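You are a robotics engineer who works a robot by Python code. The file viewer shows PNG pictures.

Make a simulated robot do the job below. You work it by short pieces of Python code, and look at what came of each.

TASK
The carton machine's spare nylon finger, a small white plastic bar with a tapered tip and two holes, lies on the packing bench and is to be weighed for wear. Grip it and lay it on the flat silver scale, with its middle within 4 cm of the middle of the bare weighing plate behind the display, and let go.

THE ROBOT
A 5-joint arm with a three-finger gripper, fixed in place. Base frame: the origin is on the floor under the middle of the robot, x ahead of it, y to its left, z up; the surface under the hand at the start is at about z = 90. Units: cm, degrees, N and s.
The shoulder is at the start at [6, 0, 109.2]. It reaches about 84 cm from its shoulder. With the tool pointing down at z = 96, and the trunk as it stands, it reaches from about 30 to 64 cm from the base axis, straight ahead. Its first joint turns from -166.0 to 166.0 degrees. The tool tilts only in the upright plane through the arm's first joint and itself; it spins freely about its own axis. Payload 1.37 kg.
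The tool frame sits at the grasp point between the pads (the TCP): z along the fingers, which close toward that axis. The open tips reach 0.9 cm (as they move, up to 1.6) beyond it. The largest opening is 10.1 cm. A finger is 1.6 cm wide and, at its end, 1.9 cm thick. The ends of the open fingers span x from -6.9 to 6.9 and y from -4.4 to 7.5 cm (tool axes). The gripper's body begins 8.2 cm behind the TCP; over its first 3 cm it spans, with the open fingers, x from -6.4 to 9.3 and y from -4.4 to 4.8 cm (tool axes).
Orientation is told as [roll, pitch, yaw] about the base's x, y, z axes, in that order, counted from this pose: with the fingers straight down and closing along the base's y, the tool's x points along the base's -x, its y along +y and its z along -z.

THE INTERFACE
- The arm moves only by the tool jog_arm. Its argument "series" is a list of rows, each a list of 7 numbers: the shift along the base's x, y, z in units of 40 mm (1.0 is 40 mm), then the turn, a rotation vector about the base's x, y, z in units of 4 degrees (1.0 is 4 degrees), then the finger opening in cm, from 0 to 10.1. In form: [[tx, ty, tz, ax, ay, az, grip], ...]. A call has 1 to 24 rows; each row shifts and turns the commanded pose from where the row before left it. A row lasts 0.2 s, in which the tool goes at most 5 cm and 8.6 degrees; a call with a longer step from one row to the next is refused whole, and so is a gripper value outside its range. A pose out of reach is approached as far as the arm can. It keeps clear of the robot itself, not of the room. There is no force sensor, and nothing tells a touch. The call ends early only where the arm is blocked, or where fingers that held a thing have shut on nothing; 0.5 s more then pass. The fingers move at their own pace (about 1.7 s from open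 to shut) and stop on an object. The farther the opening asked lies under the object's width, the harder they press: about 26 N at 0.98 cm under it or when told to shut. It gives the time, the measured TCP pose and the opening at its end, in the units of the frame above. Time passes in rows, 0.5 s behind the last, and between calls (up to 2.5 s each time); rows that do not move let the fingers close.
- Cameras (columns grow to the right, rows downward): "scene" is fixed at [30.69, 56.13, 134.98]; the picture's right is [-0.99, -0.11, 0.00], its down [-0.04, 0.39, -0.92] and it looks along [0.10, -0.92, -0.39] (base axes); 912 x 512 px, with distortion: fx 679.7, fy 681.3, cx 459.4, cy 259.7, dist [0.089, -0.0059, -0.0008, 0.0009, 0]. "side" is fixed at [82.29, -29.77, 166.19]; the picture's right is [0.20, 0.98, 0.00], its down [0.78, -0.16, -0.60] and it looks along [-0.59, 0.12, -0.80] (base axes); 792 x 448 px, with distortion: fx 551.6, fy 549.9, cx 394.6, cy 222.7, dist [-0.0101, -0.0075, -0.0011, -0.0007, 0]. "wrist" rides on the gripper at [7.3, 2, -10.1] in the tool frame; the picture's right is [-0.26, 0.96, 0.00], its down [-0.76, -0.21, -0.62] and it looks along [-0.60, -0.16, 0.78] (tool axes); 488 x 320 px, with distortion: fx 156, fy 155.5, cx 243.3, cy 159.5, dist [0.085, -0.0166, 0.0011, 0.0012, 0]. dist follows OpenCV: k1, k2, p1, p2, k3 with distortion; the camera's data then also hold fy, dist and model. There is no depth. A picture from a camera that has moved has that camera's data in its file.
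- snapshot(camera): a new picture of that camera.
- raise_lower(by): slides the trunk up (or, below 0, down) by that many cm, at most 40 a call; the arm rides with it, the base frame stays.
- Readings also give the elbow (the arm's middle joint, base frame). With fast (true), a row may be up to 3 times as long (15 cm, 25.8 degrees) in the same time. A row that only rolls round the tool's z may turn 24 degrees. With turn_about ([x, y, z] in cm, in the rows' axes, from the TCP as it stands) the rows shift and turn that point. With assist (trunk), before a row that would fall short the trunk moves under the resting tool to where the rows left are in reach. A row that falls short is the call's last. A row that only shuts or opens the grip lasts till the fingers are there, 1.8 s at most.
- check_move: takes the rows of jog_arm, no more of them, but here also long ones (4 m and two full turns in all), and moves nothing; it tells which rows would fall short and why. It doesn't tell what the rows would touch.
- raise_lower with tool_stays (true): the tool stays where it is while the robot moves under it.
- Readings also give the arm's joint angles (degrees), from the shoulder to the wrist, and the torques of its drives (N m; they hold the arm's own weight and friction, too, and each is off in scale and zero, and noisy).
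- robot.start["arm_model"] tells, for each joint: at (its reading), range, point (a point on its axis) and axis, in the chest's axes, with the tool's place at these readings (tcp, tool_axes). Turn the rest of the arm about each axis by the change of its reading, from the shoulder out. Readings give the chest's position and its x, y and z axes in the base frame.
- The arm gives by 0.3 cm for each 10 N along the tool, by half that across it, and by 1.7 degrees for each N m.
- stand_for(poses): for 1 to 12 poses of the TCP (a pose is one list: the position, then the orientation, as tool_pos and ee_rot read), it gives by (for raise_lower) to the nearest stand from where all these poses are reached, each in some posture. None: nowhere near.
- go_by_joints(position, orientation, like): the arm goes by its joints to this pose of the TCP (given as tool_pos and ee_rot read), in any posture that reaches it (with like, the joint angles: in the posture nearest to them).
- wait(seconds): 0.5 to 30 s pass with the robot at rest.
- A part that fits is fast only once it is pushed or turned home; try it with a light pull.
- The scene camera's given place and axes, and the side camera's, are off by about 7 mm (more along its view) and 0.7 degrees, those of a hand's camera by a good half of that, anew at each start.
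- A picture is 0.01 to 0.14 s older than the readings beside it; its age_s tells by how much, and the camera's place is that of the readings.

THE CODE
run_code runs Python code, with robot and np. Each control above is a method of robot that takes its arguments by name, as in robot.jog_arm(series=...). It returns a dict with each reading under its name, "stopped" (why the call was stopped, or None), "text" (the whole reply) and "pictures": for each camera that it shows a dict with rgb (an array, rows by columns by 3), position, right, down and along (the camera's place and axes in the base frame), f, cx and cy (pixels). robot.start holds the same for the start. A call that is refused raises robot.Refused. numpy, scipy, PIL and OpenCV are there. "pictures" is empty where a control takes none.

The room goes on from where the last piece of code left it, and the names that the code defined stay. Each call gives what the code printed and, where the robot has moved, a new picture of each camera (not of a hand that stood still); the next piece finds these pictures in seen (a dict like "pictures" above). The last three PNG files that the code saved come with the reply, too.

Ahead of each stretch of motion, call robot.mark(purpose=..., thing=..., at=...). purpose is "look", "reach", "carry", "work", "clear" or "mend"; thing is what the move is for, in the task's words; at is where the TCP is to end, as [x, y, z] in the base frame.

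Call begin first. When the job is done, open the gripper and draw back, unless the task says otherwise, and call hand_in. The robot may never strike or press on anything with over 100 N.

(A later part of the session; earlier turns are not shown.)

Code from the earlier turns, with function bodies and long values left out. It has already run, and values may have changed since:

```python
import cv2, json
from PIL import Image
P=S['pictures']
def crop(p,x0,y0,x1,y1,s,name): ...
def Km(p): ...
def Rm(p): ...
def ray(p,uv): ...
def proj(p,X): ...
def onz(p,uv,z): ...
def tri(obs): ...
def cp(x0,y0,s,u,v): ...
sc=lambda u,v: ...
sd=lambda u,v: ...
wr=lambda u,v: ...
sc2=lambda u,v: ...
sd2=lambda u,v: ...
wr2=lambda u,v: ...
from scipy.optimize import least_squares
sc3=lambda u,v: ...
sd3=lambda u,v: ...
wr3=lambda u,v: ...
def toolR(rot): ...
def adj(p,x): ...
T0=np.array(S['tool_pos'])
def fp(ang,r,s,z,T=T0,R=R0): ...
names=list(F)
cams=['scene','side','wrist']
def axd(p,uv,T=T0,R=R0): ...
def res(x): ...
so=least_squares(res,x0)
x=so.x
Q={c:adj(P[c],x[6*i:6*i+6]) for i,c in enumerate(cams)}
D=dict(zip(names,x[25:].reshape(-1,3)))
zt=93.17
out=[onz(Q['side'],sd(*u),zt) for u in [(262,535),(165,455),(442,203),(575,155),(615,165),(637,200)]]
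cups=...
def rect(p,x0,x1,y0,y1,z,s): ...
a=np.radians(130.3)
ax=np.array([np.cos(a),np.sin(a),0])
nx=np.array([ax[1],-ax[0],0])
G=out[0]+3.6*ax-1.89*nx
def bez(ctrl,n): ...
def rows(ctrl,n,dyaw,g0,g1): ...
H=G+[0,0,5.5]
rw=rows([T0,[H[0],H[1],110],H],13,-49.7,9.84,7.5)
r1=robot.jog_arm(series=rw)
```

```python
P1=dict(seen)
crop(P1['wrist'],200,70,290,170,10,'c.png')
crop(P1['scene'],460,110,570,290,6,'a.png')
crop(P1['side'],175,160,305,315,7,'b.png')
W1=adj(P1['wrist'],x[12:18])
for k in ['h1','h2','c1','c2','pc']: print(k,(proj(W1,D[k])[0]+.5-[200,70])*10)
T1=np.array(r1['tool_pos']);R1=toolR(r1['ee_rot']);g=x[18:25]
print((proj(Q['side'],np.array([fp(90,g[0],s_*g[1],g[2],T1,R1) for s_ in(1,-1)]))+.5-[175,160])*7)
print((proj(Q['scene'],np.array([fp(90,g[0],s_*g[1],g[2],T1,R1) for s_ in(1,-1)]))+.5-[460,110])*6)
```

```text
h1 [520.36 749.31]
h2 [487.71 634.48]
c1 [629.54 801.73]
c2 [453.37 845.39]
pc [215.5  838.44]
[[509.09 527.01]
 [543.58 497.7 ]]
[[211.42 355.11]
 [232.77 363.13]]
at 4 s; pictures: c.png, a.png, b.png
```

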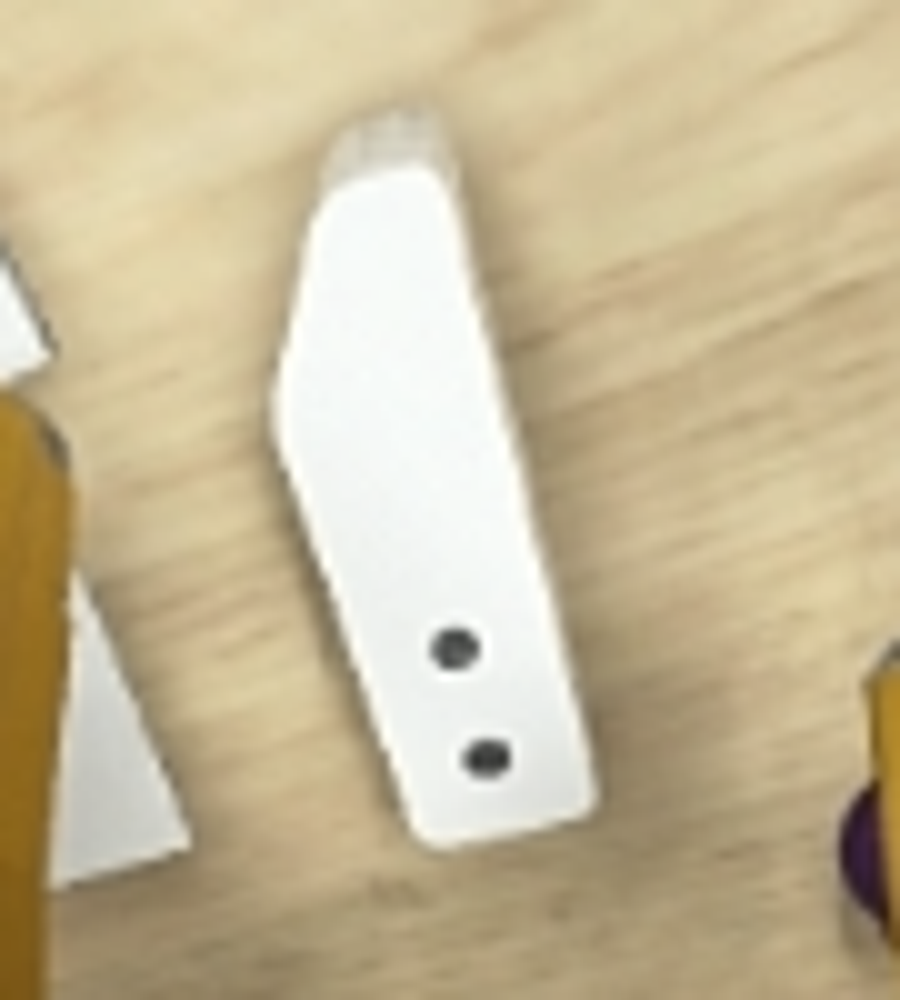

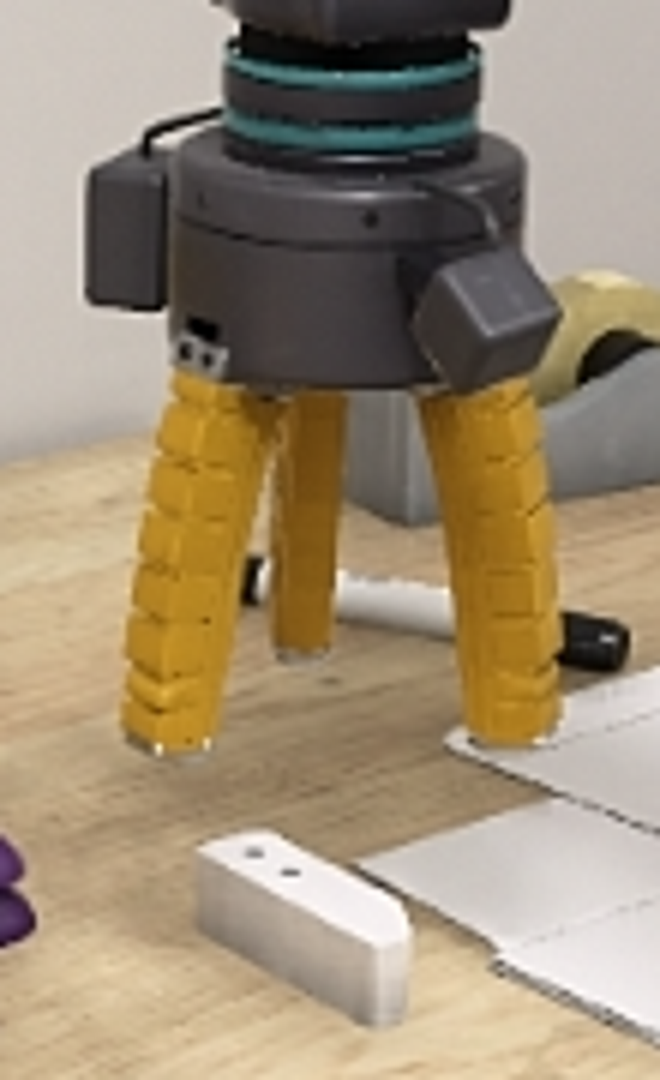

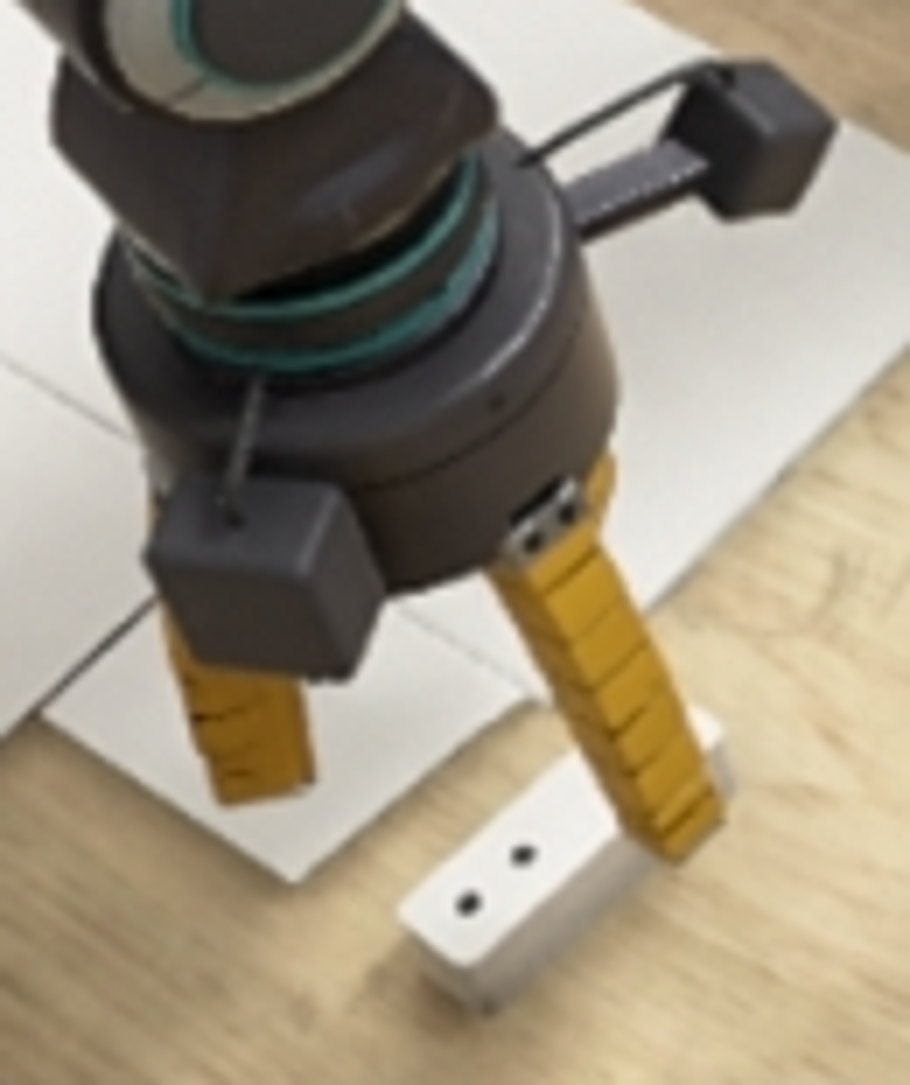

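```python
w4=lambda u,v:cp(200,70,10,u,v); sc4=lambda u,v:cp(460,110,6,u,v); sd4=lambda u,v:cp(175,160,7,u,v)
F1={'h1':w4(487,758),'h2':w4(456,649),'c1':w4(601,812),'c2':w4(424,855),'pc':w4(193,848)}
def res2(x):
    r=list(res(x[:-3]));Qs=adj(P['scene'],x[:6]);Qd=adj(P['side'],x[6:12]);W=adj(P1['wrist'],x[12:18]);g=x[18:25]
    e=x[-3:];r+=list(e/.1);W['position']=W['position']+e;T=T1+e
    D=dict(zip(names,x[25:-3].reshape(-1,3)))
    for k,uv in F1.items(): r+=list((proj(W,D[k])[0]-uv)/(.3 if k[0]=='h' else .8))
    for q,u1,u2 in [(Qs,sc4(186,350),sc4(208,357)),(Qd,sd4(532,541),sd4(568,511))]:
        pr=proj(q,np.array([fp(90,g[0],s_*g[1],g[2],T,R1) for s_ in(1,-1)]));pr=pr[np.argsort(pr[:,0])]
        r+=list((pr-np.array([u1,u2])).ravel()/.5)
    for u in [sc4(170,190),sc4(528,180)]: r.append((axd(Qs,u,T,R1)-g[5])/.1)
    for u in [sc4(222,80),sc4(483,80)]: r.append((axd(Qs,u,T,R1)-g[6])/.1)
    return np.array(r)
so2=least_squares(res2,np.r_[so.x,0,0,0]);x2=so2.x
print(so2.cost,len(so2.fun),x2[:18].reshape(3,6),x2[18:25],x2[-3:]);print(so2.fun[-49:])
sdv=np.sqrt(np.diag(np.linalg.inv(so2.jac.T@so2.jac)))
D=dict(zip(names,x2[25:-3].reshape(-1,3)))
for k,s_ in zip(names,sdv[25:-3].reshape(-1,3)):print(k,D[k],s_)
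Q={c:adj(P[c],x2[6*i:6*i+6]) for i,c in enumerate(cams)}
W1=adj(P1['wrist'],x2[12:18]);zt=D['h1'][2]-x2[-1]
for u in [(601,812),(424,855),(272,410),(325,195),(440,160),(487,758),(456,649)]:
    o=onz(W1,w4(*u),zt);print(o,R1.T@(o-T1))
```

```text
25.537234985634385 144 [[-0.94  0.33 -0.43  0.34 -0.21  0.34]
 [ 0.1   0.17 -0.17 -0.39  0.55  0.09]
 [ 0.11 -0.24 -0.71  0.14  0.13 -0.17]] [ 4.57  0.44 -9.61  7.65 -0.63  4.33  3.13] [ 0.16 -0.02  0.02]
[-0.44 -0.87 -0.46 -0.42 -0.09  0.27  0.21  0.6   0.33  0.05  0.23  0.35
 -0.42  0.65  0.51 -1.2   1.52 -0.36 -0.01  0.27 -0.23 -0.14 -0.33  0.06
  1.65 -0.15  0.18  0.01 -0.12 -0.55 -0.83 -0.34 -0.23 -0.12 -0.23 -0.25
 -0.24  0.36  0.7   0.2   1.07  0.6  -0.41  0.18 -0.32  1.04 -0.45  1.04
 -0.7 ]
h1 [ 35.48 -44.81  92.91] [0.1  0.13 0.28]
h2 [ 34.46 -43.6   92.91] [0.09 0.13 0.28]
c1 [ 37.1  -44.96  92.86] [0.11 0.16 0.3 ]
c2 [ 35.36 -46.43  92.96] [0.11 0.17 0.3 ]
c1b [ 36.97 -44.94  90.47] [0.12 0.17 0.29]
d1 [47.17  6.23 92.25] [0.09 0.14 0.28]
d2 [45.47  7.9  92.21] [0.09 0.14 0.28]
d3 [41.28  3.63 92.24] [0.09 0.13 0.28]
d4 [42.93  2.   92.24] [0.09 0.12 0.28]
k1 [40.65 -6.36 90.45] [0.08 0.1  0.28]
k2 [58.84  7.3  90.41] [0.11 0.15 0.28]
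pc [ 32.91 -49.05  90.99] [0.12 0.18 0.31]
[ 36.96 -44.93  92.89] [-3.9   1.36  5.34]
[ 35.23 -46.47  92.89] [-3.95 -0.95  5.33]
[ 31.4  -41.88  92.89] [ 2.02 -0.9   5.35]
[ 31.12 -39.74  92.89] [3.84 0.28 5.36]
[ 31.98 -39.    92.89] [3.84 1.41 5.36]
[ 35.31 -44.8   92.89] [-2.74  0.19  5.34]
[ 34.33 -43.61  92.89] [-1.19  0.21  5.34]
at 4 s; pictures: none, as the robot has not moved
```

```python
G=T1+R1@np.array([-.3,-.45,0]);G[2]=92.5
robot.mark(purpose='reach',thing='nylon finger',at=[float(v) for v in G])
r2=robot.jog_arm(series=rows([T1,[G[0],G[1],96],G],6,0,7.5,6.6));print(G,r2['text'])
P2=r2['pictures'] or {c:robot.snapshot(camera=c)['pictures'][c] for c in cams}
crop(P2['wrist'],150,60,350,260,5,'c.png')
crop(P2['scene'],460,180,570,300,8,'a.png')
crop(P2['side'],185,200,305,325,7,'b.png')
```

```text
[ 33.25 -43.38  92.5 ] t: 5.3
tool_pos: [33.41, -43.42, 92.74]
ee_rot: [0.1, 0.2, -49.6]
finger_gap: 6.44
joint angles: [57.7, 49.4, 0.0, 75.8, 0.0, 55.0, -8.1]
joint torques: [0.72, -15.49, -0.44, -4.29, 0.05, -0.12, -0.04]
elbow: [20.88, -23.62, 128.22]
joints allow a turn about the tool's z of: [180.0, -160.0]
trunk travel left (down, up): [-49.1, 9.9]
chest position: [0.06, -0.02, 109.12]
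chest axes: [[1.0, 0.0, 0.0003], [0.0, 1.0, 0.0005], [-0.0003, -0.0005, 1.0]]
at 5 s; pictures: scene, wrist, side, c.png, a.png, b.png
```

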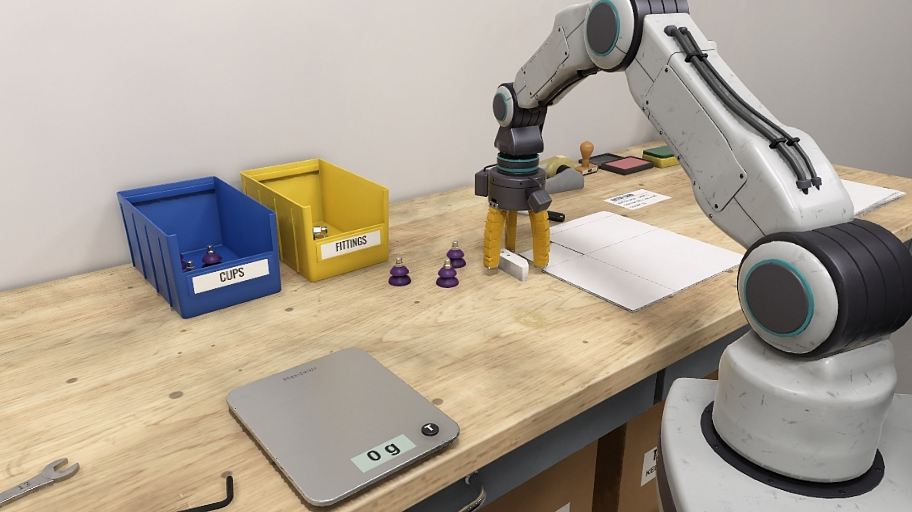

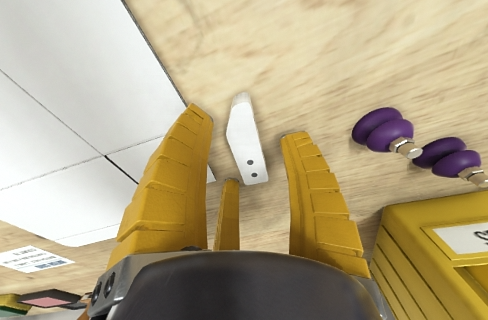

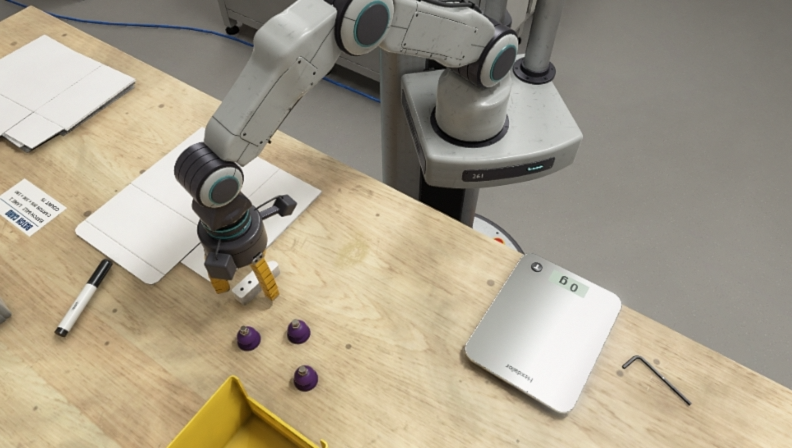

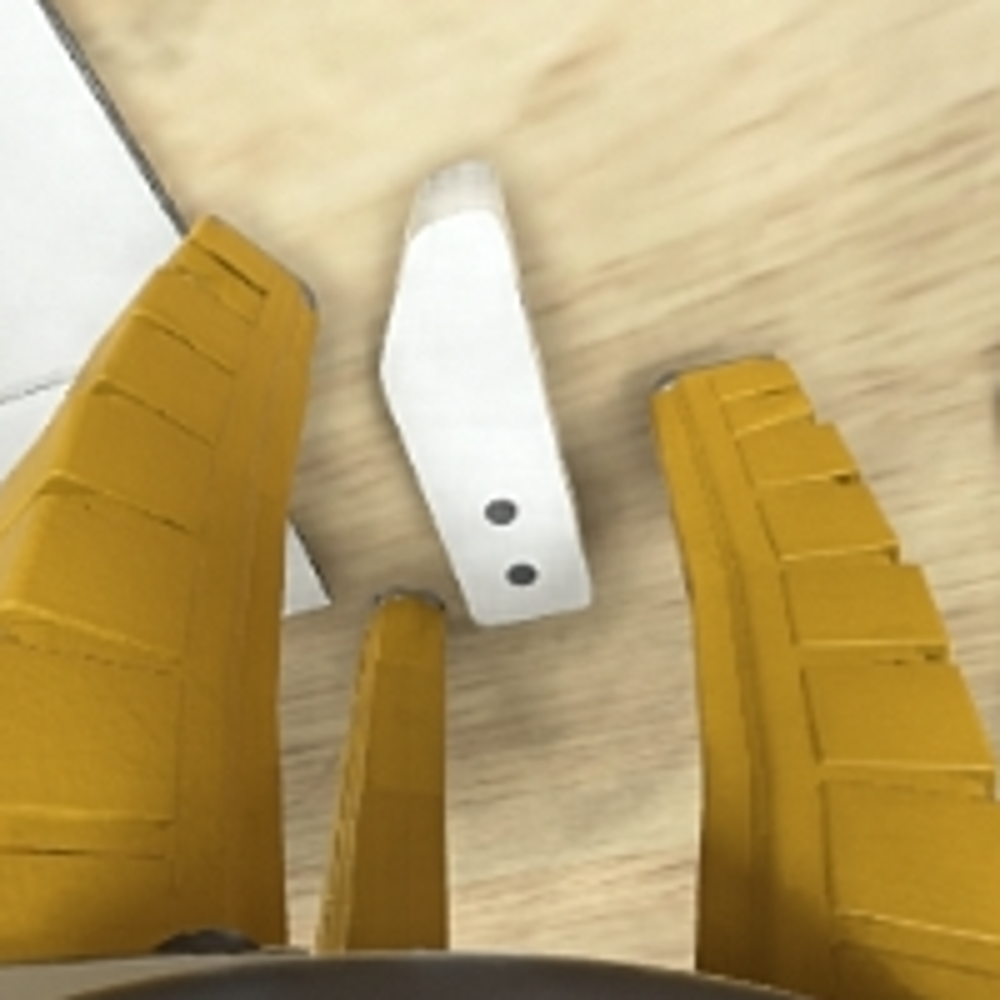

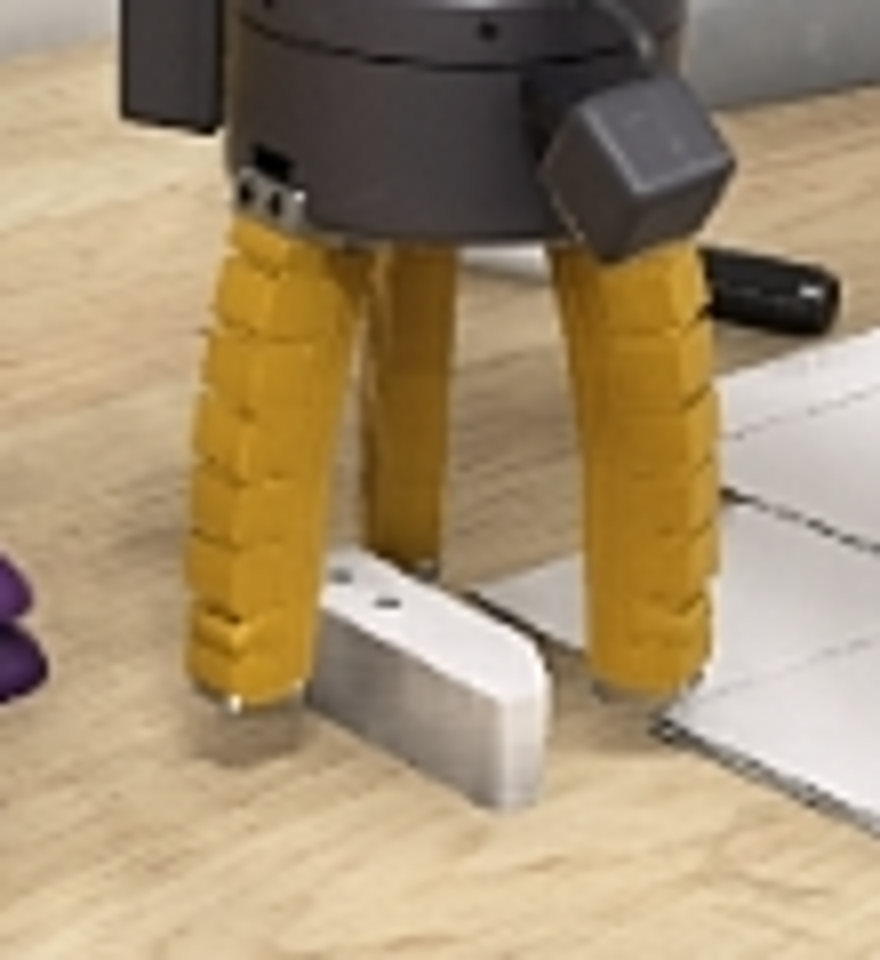

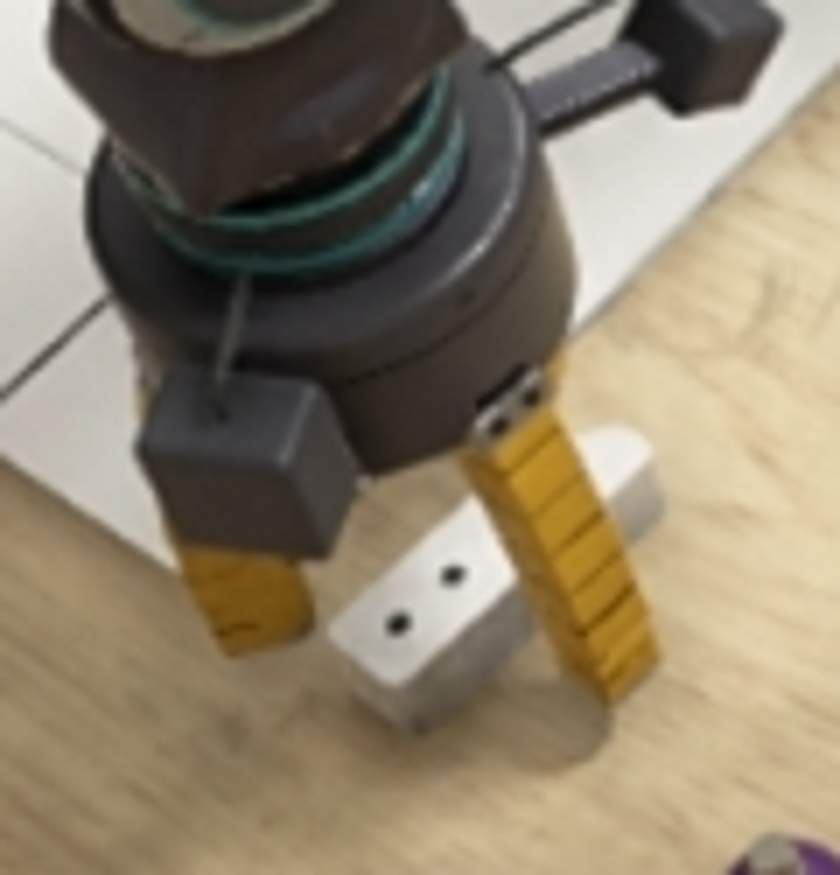

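```python
W2=adj(P2['wrist'],x2[12:18]);w5=lambda u,v:cp(150,60,5,u,v);T2=np.array(r2['tool_pos'])
for z in [92.3,92.6,92.9]:
    print(z,[np.linalg.norm(onz(W,f(*a),z)-onz(W,f(*b),z)) for W,f,a,b in [(W1,w4,(487,758),(390,168)),(W2,w5,(521,574),(455,214))]])
G=T2+[0,0,-.3]
robot.mark(purpose='reach',thing='nylon finger',at=[float(v) for v in G])
r3=robot.jog_arm(series=[[0,0,-.3/4,0,0,0,2.0],[0,0,0,0,0,0,2.0]]+[[0,0,0,0,0,0,2.0]]*3);print(r3['text'])
P3=r3['pictures'] or {c:robot.snapshot(camera=c)['pictures'][c] for c in cams}
crop(P3['wrist'],150,60,350,260,5,'c.png')
crop(P3['scene'],460,180,570,300,8,'a.png')
```

```text
92.3 [np.float64(6.926051620051879), np.float64(6.97270256751614)]
92.6 [np.float64(6.800699085974619), np.float64(6.78195084899694)]
92.9 [np.float64(6.675346551897365), np.float64(6.591199130477722)]
t: 6.4
tool_pos: [33.46, -43.32, 92.4]
ee_rot: [0.1, 0.2, -49.6]
finger_gap: 2.81
joint angles: [57.6, 49.6, 0.0, 75.8, 0.0, 54.8, -8.1]
joint torques: [0.85, -15.63, -0.29, -3.66, -0.04, 0.01, 0.05]
elbow: [21.07, -23.56, 128.23]
joints allow a turn about the tool's z of: [180.0, -160.0]
trunk travel left (down, up): [-49.1, 9.9]
chest position: [0.05, -0.0, 109.12]
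chest axes: [[1.0, 0.0001, 0.0004], [-0.0001, 1.0, 0.0004], [-0.0004, -0.0004, 1.0]]
at 6 s; pictures: scene, wrist, side, c.png, a.png
```

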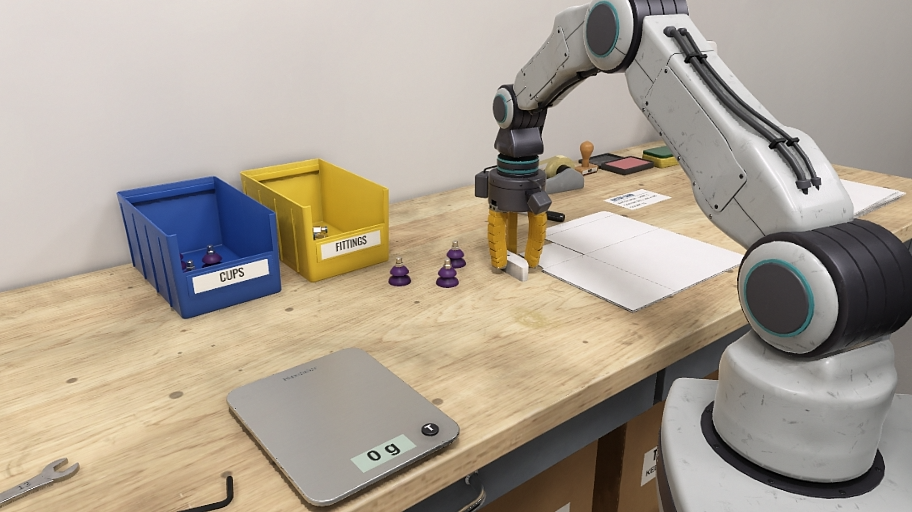

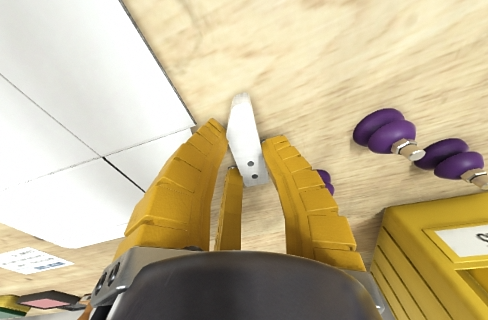

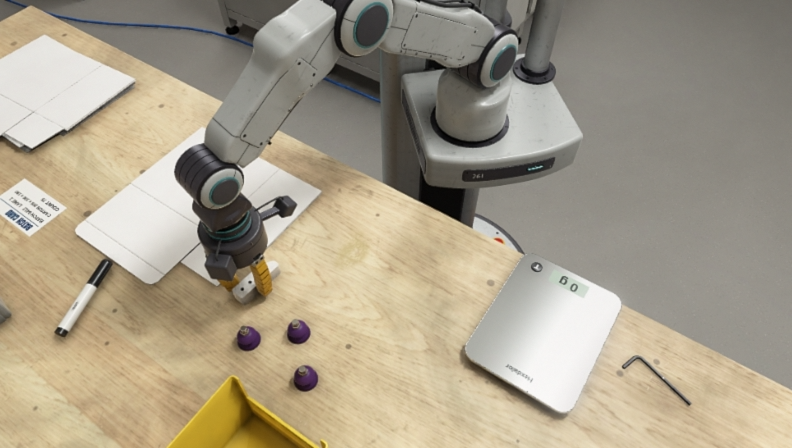

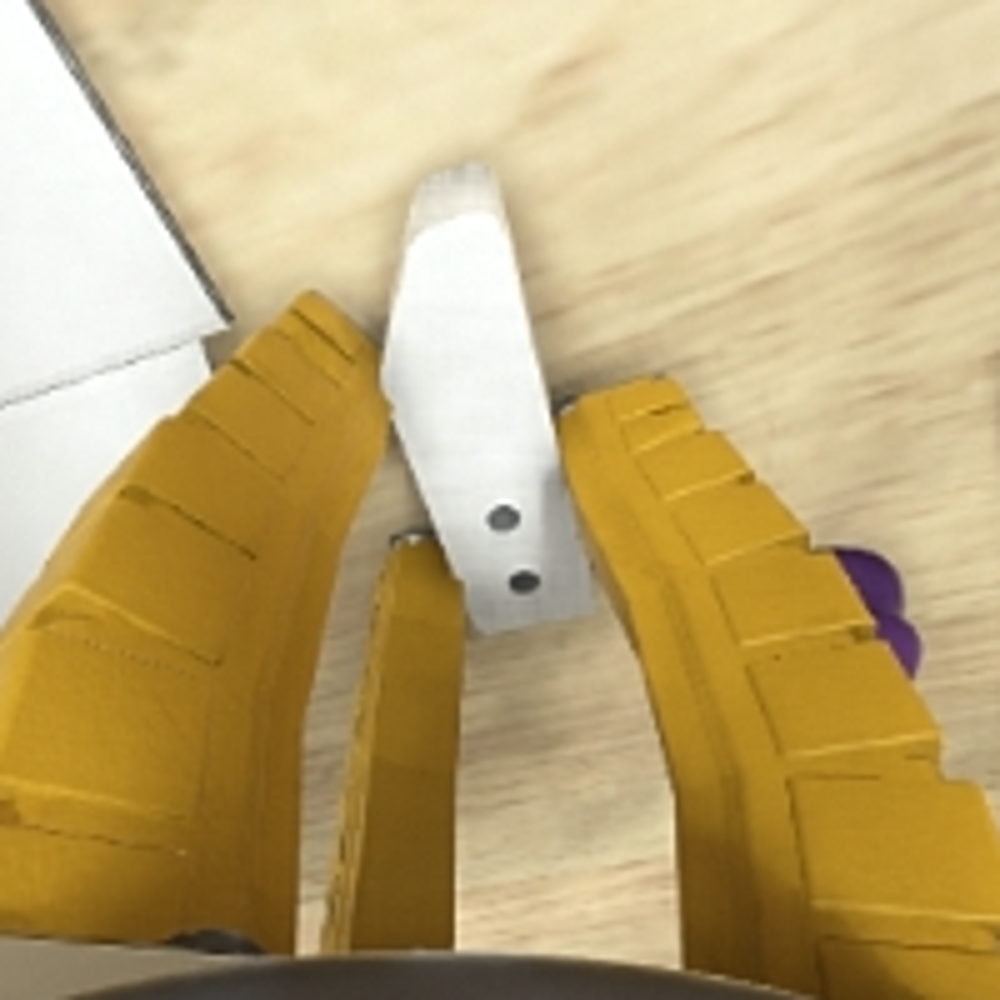

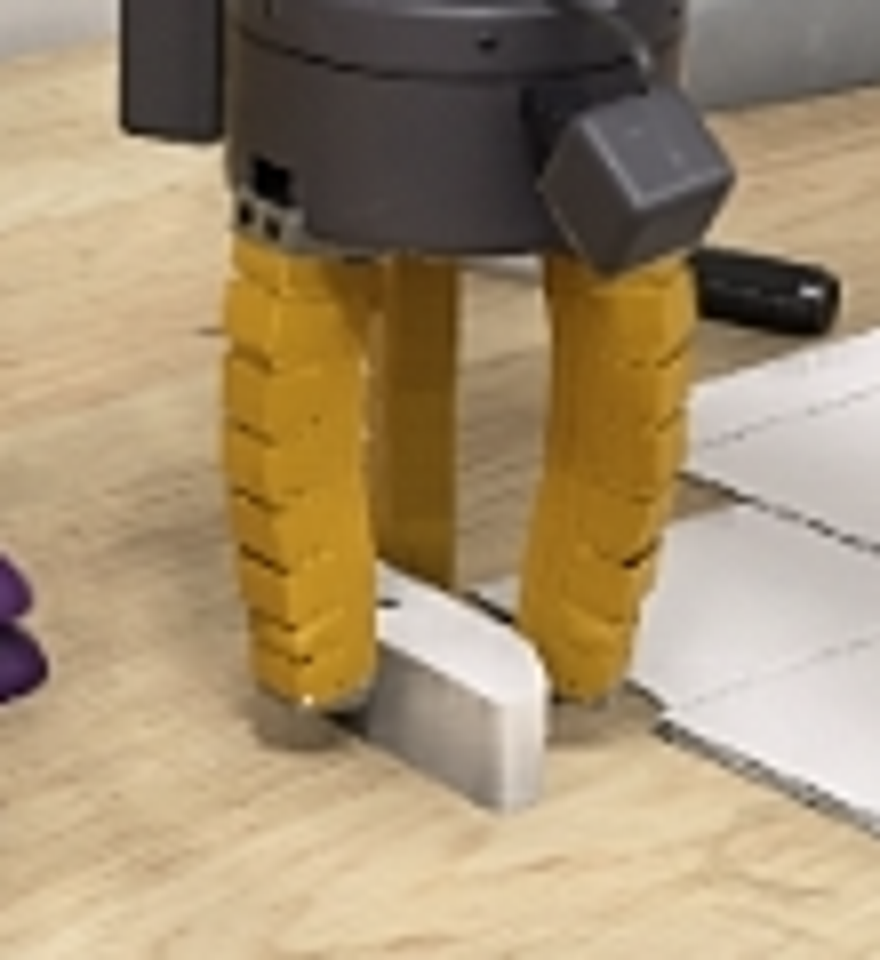

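```python
T3=np.array(r3['tool_pos']);PL=np.array([51.1,-3.0,94.2]);H2=PL+[0,0,1.5]
rw=rows([T3,T3+[0,0,15],H2+[0,0,11],H2],19,0,2,2.0)
ck=robot.check_move(series=rw)['text'];print(ck)
if 'every row is in reach' in ck:
    robot.mark(purpose='carry',thing='nylon finger',at=[float(v) for v in PL])
    r4=robot.jog_arm(series=rw);print(r4['text'])
    P4=r4['pictures'] or {c:robot.snapshot(camera=c)['pictures'][c] for c in cams}
    crop(P4['wrist'],150,60,350,260,5,'c.png')
    crop(P4['scene'],215,300,475,512,4,'a.png')
```

```text
every row is in reach
t: 11.1
tool_pos: [51.07, -3.1, 95.64]
ee_rot: [0.1, 0.0, -49.6]
finger_gap: 2.02
joint angles: [4.1, 37.2, 0.0, 94.4, 0.0, 48.4, 45.6]
joint torques: [1.14, -13.89, -0.78, -3.83, -0.01, -0.1, 0.04]
elbow: [29.18, -1.42, 133.82]
joints allow a turn about the tool's z of: [120.0, -210.0]
trunk travel left (down, up): [-49.1, 9.9]
chest position: [-0.11, -0.0, 109.27]
chest axes: [[1.0, 0.0, -0.0001], [0.0, 1.0, -0.0006], [0.0001, 0.0006, 1.0]]
at 11 s; pictures: scene, wrist, side, c.png, a.png
```

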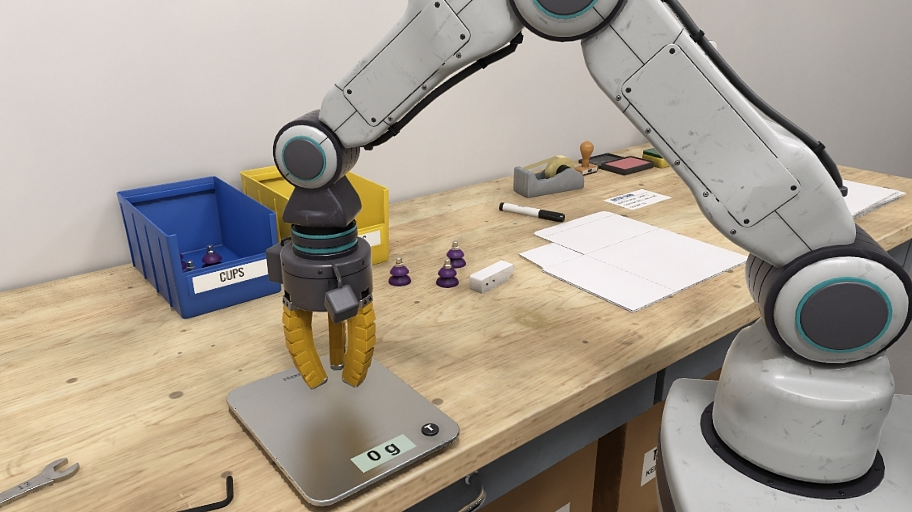

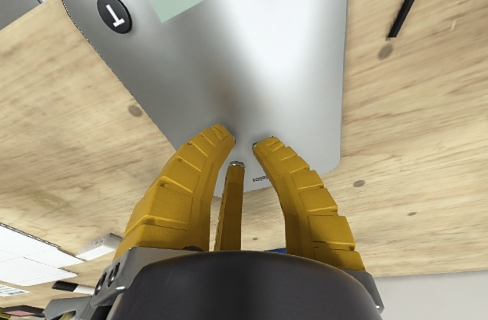

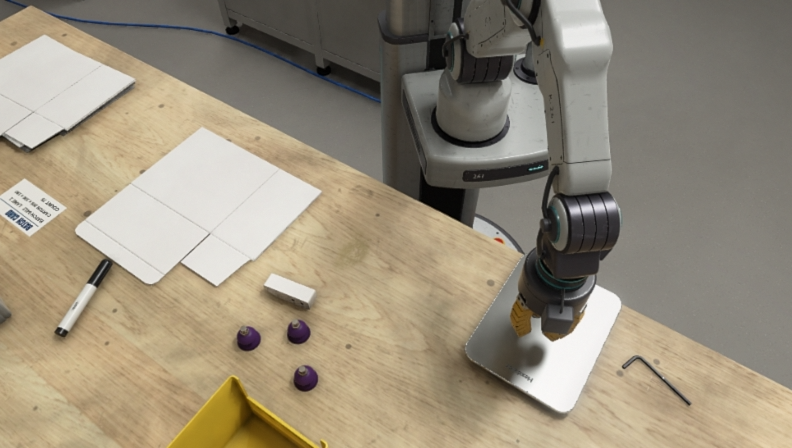

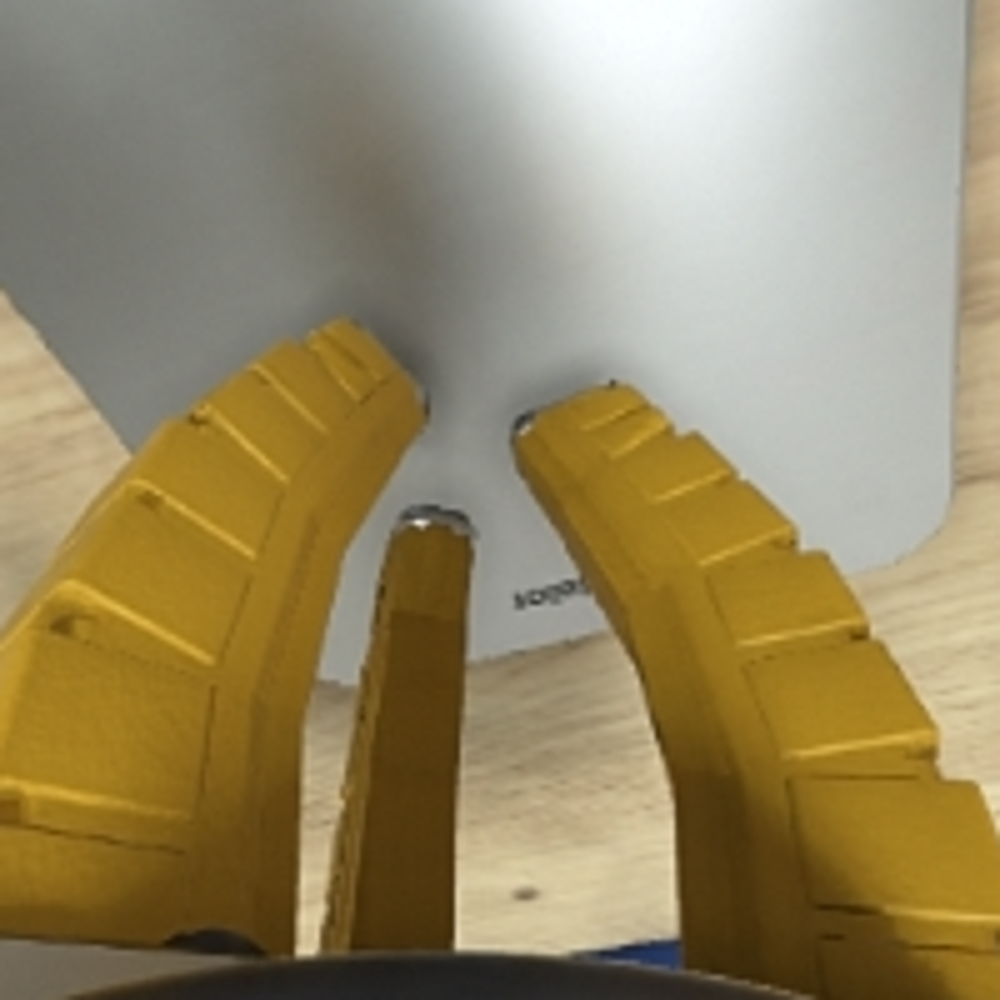

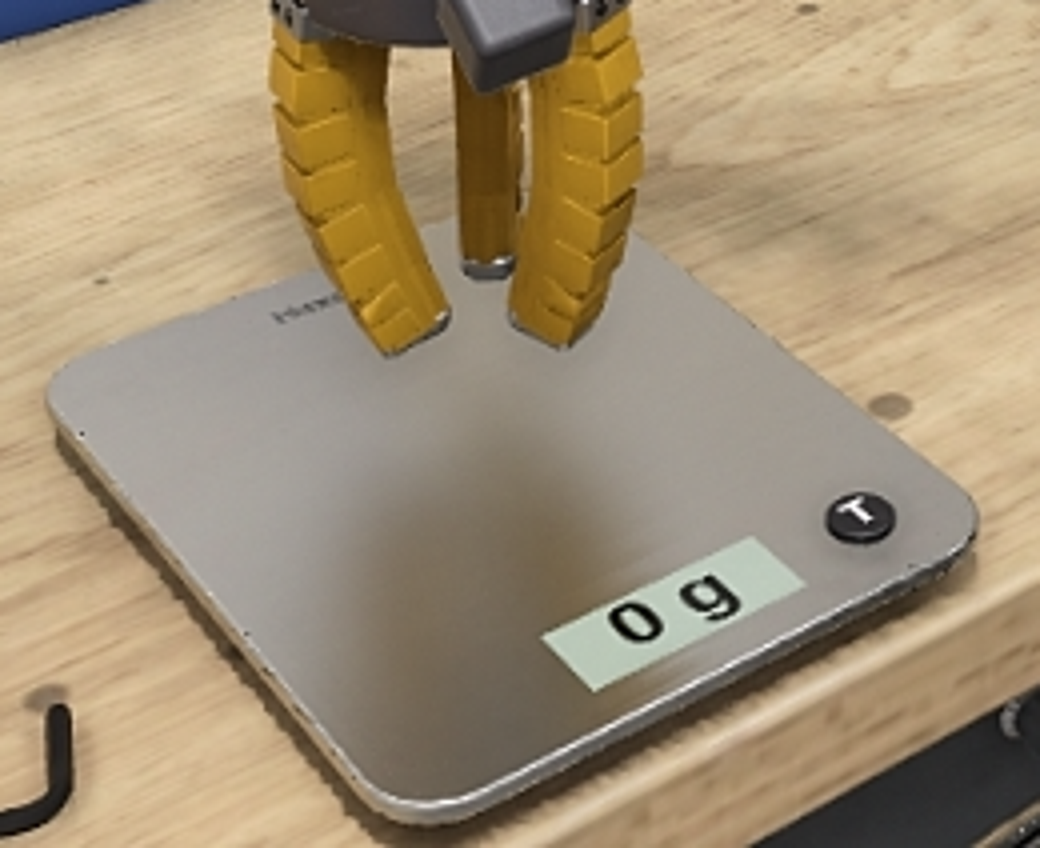

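```python
P4=dict(seen)
crop(P4['scene'],430,235,530,305,10,'a.png')
crop(P4['side'],245,260,335,350,10,'b.png')
ims=[Image.fromarray(p['side']['rgb'][240:315,205:295]).resize((720,600),Image.BICUBIC) for p in (P2,P3)]
Image.fromarray(np.hstack(ims)).save('c.png')
print([ (c,P3[c]['age_s']) for c in cams], r3['pictures'].keys())
import os;print(os.listdir('.'))
```

```text
[('scene', 0.114), ('side', 0.051), ('wrist', 0.045)] dict_keys([])
['now.json', '.link', '.new', 'a.png', '.mark', 'c.png', '.shown', 'printed.txt', 'pics', 'b.png']
at 11 s; pictures: a.png, b.png, c.png
```

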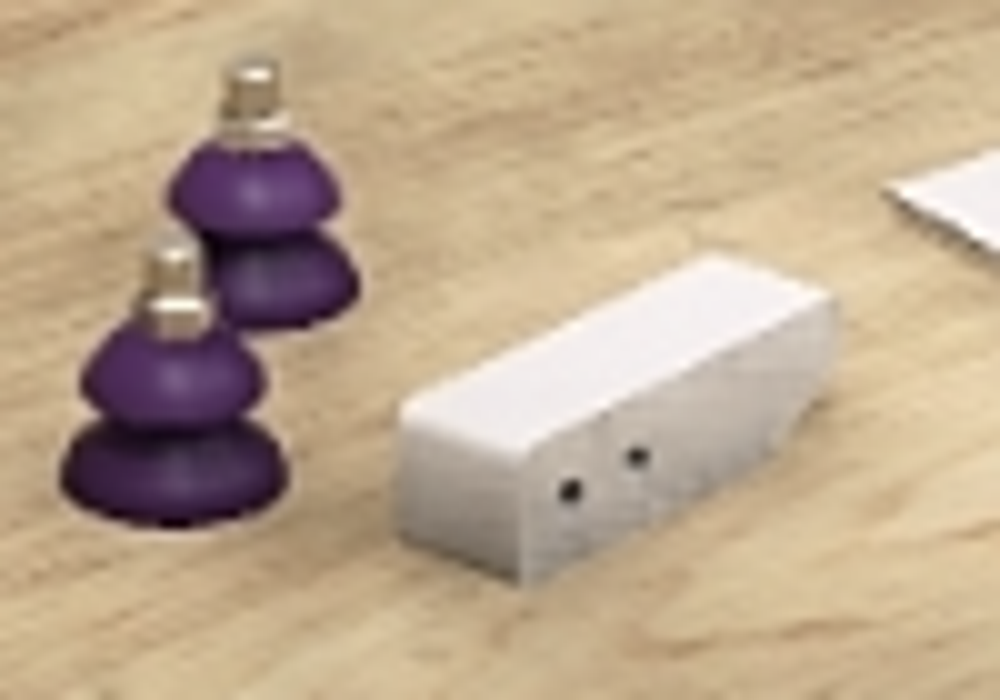

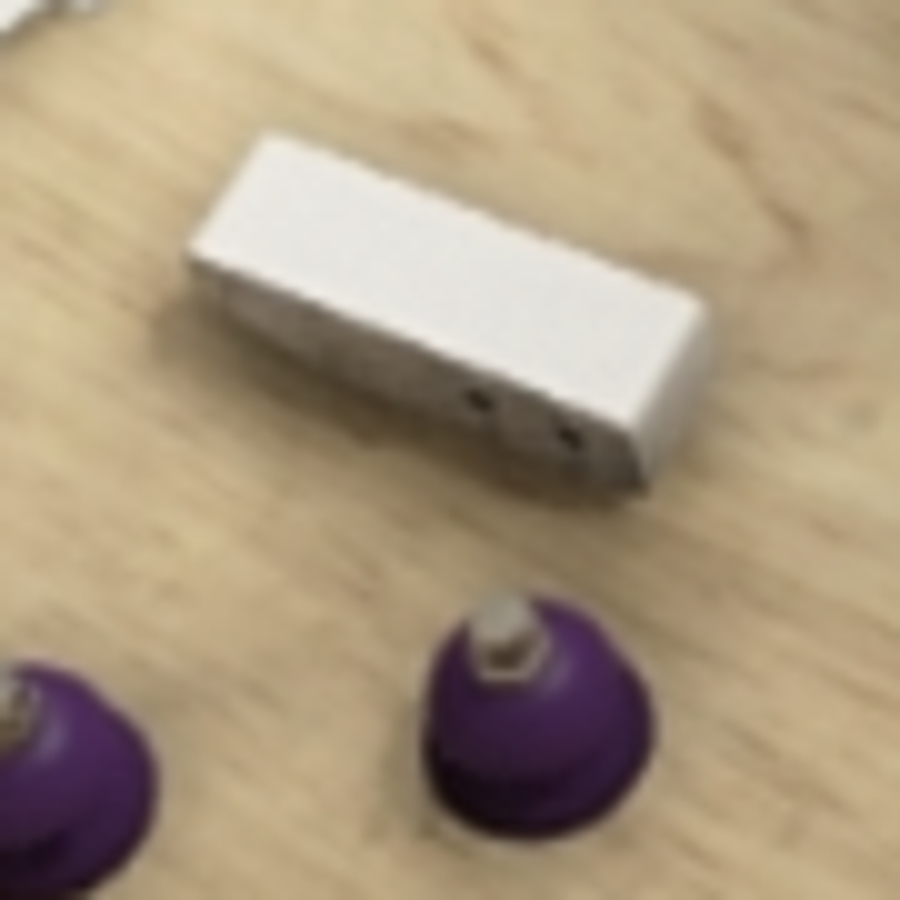

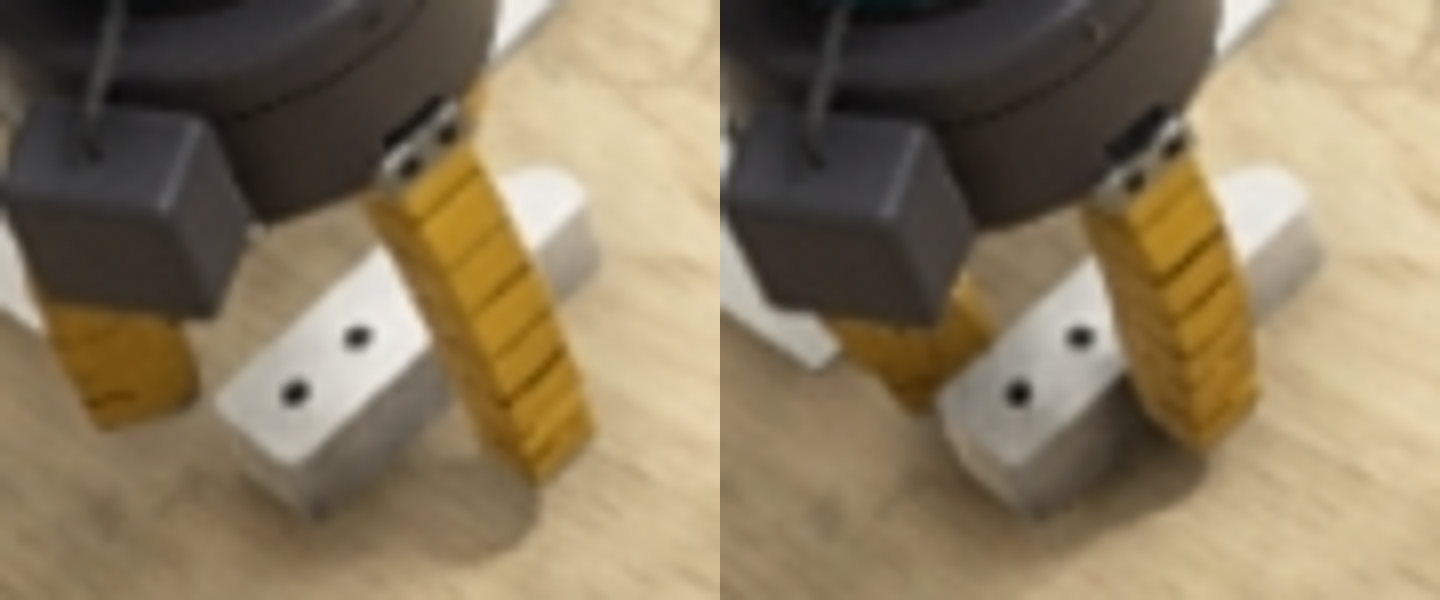

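```python
T4=np.array(r4['tool_pos']);R4=toolR(r4['ee_rot']);R3=toolR(r3['ee_rot']);R2=toolR(r2['ee_rot'])
def side_pt(p,uv,T,R,ang,s):
    a=np.radians(ang);e=np.array([np.cos(a),np.sin(a),0]);t=np.array([-np.sin(a),np.cos(a),0])
    o,d=ray(p,uv);o=R.T@(o-T);d=R.T@d;X=o+d*(s-o@t)/(d@t);return np.array([X@e,X[2]])
W3=adj(P3['wrist'],x2[12:18]);W4=adj(P4['wrist'],x2[12:18])
for n,W,T,R,A,B in [('6.44',W2,T2,R2,[(672,385),(775,358)],[(303,303),(212,214)]),('2.81',W3,T3,R3,[(575,405),(660,377)],[(378,350),(312,290)]),('2.02',W4,T4,R4,[(530,420),(612,382)],[(416,390),(345,317)])]:
    print(n,[side_pt(W,w5(*u),T,R,90,-.8) for u in A],[side_pt(W,w5(*u),T,R,-30,.8) for u in B])
sc5=lambda u,v:cp(215,300,4,u,v)
print([side_pt(Q['scene'],sc5(*u),T4,R4,90,-.8) for u in [(447,322),(392,356),(400,190)]])
for a_,b_ in [((444,320),(523,425)),((392,355),(612,382)),((490,265),(432,518))]:
    X,e=tri([(Q['scene'],sc5(*a_)),(W4,w5(*b_))]);print(R4.T@(X-T4),e)
sc6=lambda u,v:cp(430,235,10,u,v); sd6=lambda u,v:cp(245,260,10,u,v)
C=[tri([(Q['scene'],sc6(*a_)),(Q['side'],sd6(*b_))]) for a_,b_ in [((397,410),(632,428)),((523,450),(706,300)),((838,295),(270,125)),((712,252),(186,255)),((395,540),(645,497))]]
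for c in C:print(c)
crop(P4['scene'],275,290,390,400,9,'a.png')
ims=[Image.fromarray(p['wrist']['rgb'][105:195,200:295]).resize((760,720),Image.BICUBIC) for p in (P3,P4)]
Image.fromarray(np.hstack(ims)).save('b.png')
crop(P4['side'],500,280,600,375,9,'c.png')
```

```text
6.44 [array([3.6 , 0.39]), array([5.17, 0.46])] [array([ 3.99, -0.14]), array([5.55, 0.21])]
2.81 [array([2.11, 0.45]), array([3.53, 0.68])] [array([2.63, 0.3 ]), array([3.92, 0.45])]
2.02 [array([1.39, 0.42]), array([2.81, 0.98])] [array([1.79, 0.22]), array([3.27, 0.63])]
[array([1.3, 0.2]), array([2.84, 0.66]), array([ 2.27, -4.03])]
[0.9  1.34 0.09] [np.float64(0.07), np.float64(0.07)]
[1.02 2.85 0.53] [np.float64(0.07), np.float64(0.07)]
[-0.22 -0.5  -0.35] [np.float64(0.09), np.float64(0.09)]
(array([ 39.82, -35.08,  92.83]), [np.float64(0.01), np.float64(0.01)])
(array([ 37.84, -33.74,  92.9 ]), [np.float64(0.02), np.float64(0.02)])
(array([ 33.4 , -40.07,  92.92]), [np.float64(0.04), np.float64(0.04)])
(array([ 35.46, -41.51,  92.89]), [np.float64(0.0), np.float64(0.0)])
(array([ 39.82, -35.16,  90.66]), [np.float64(0.0), np.float64(0.0)])
at 11 s; pictures: a.png, b.png, c.png
```

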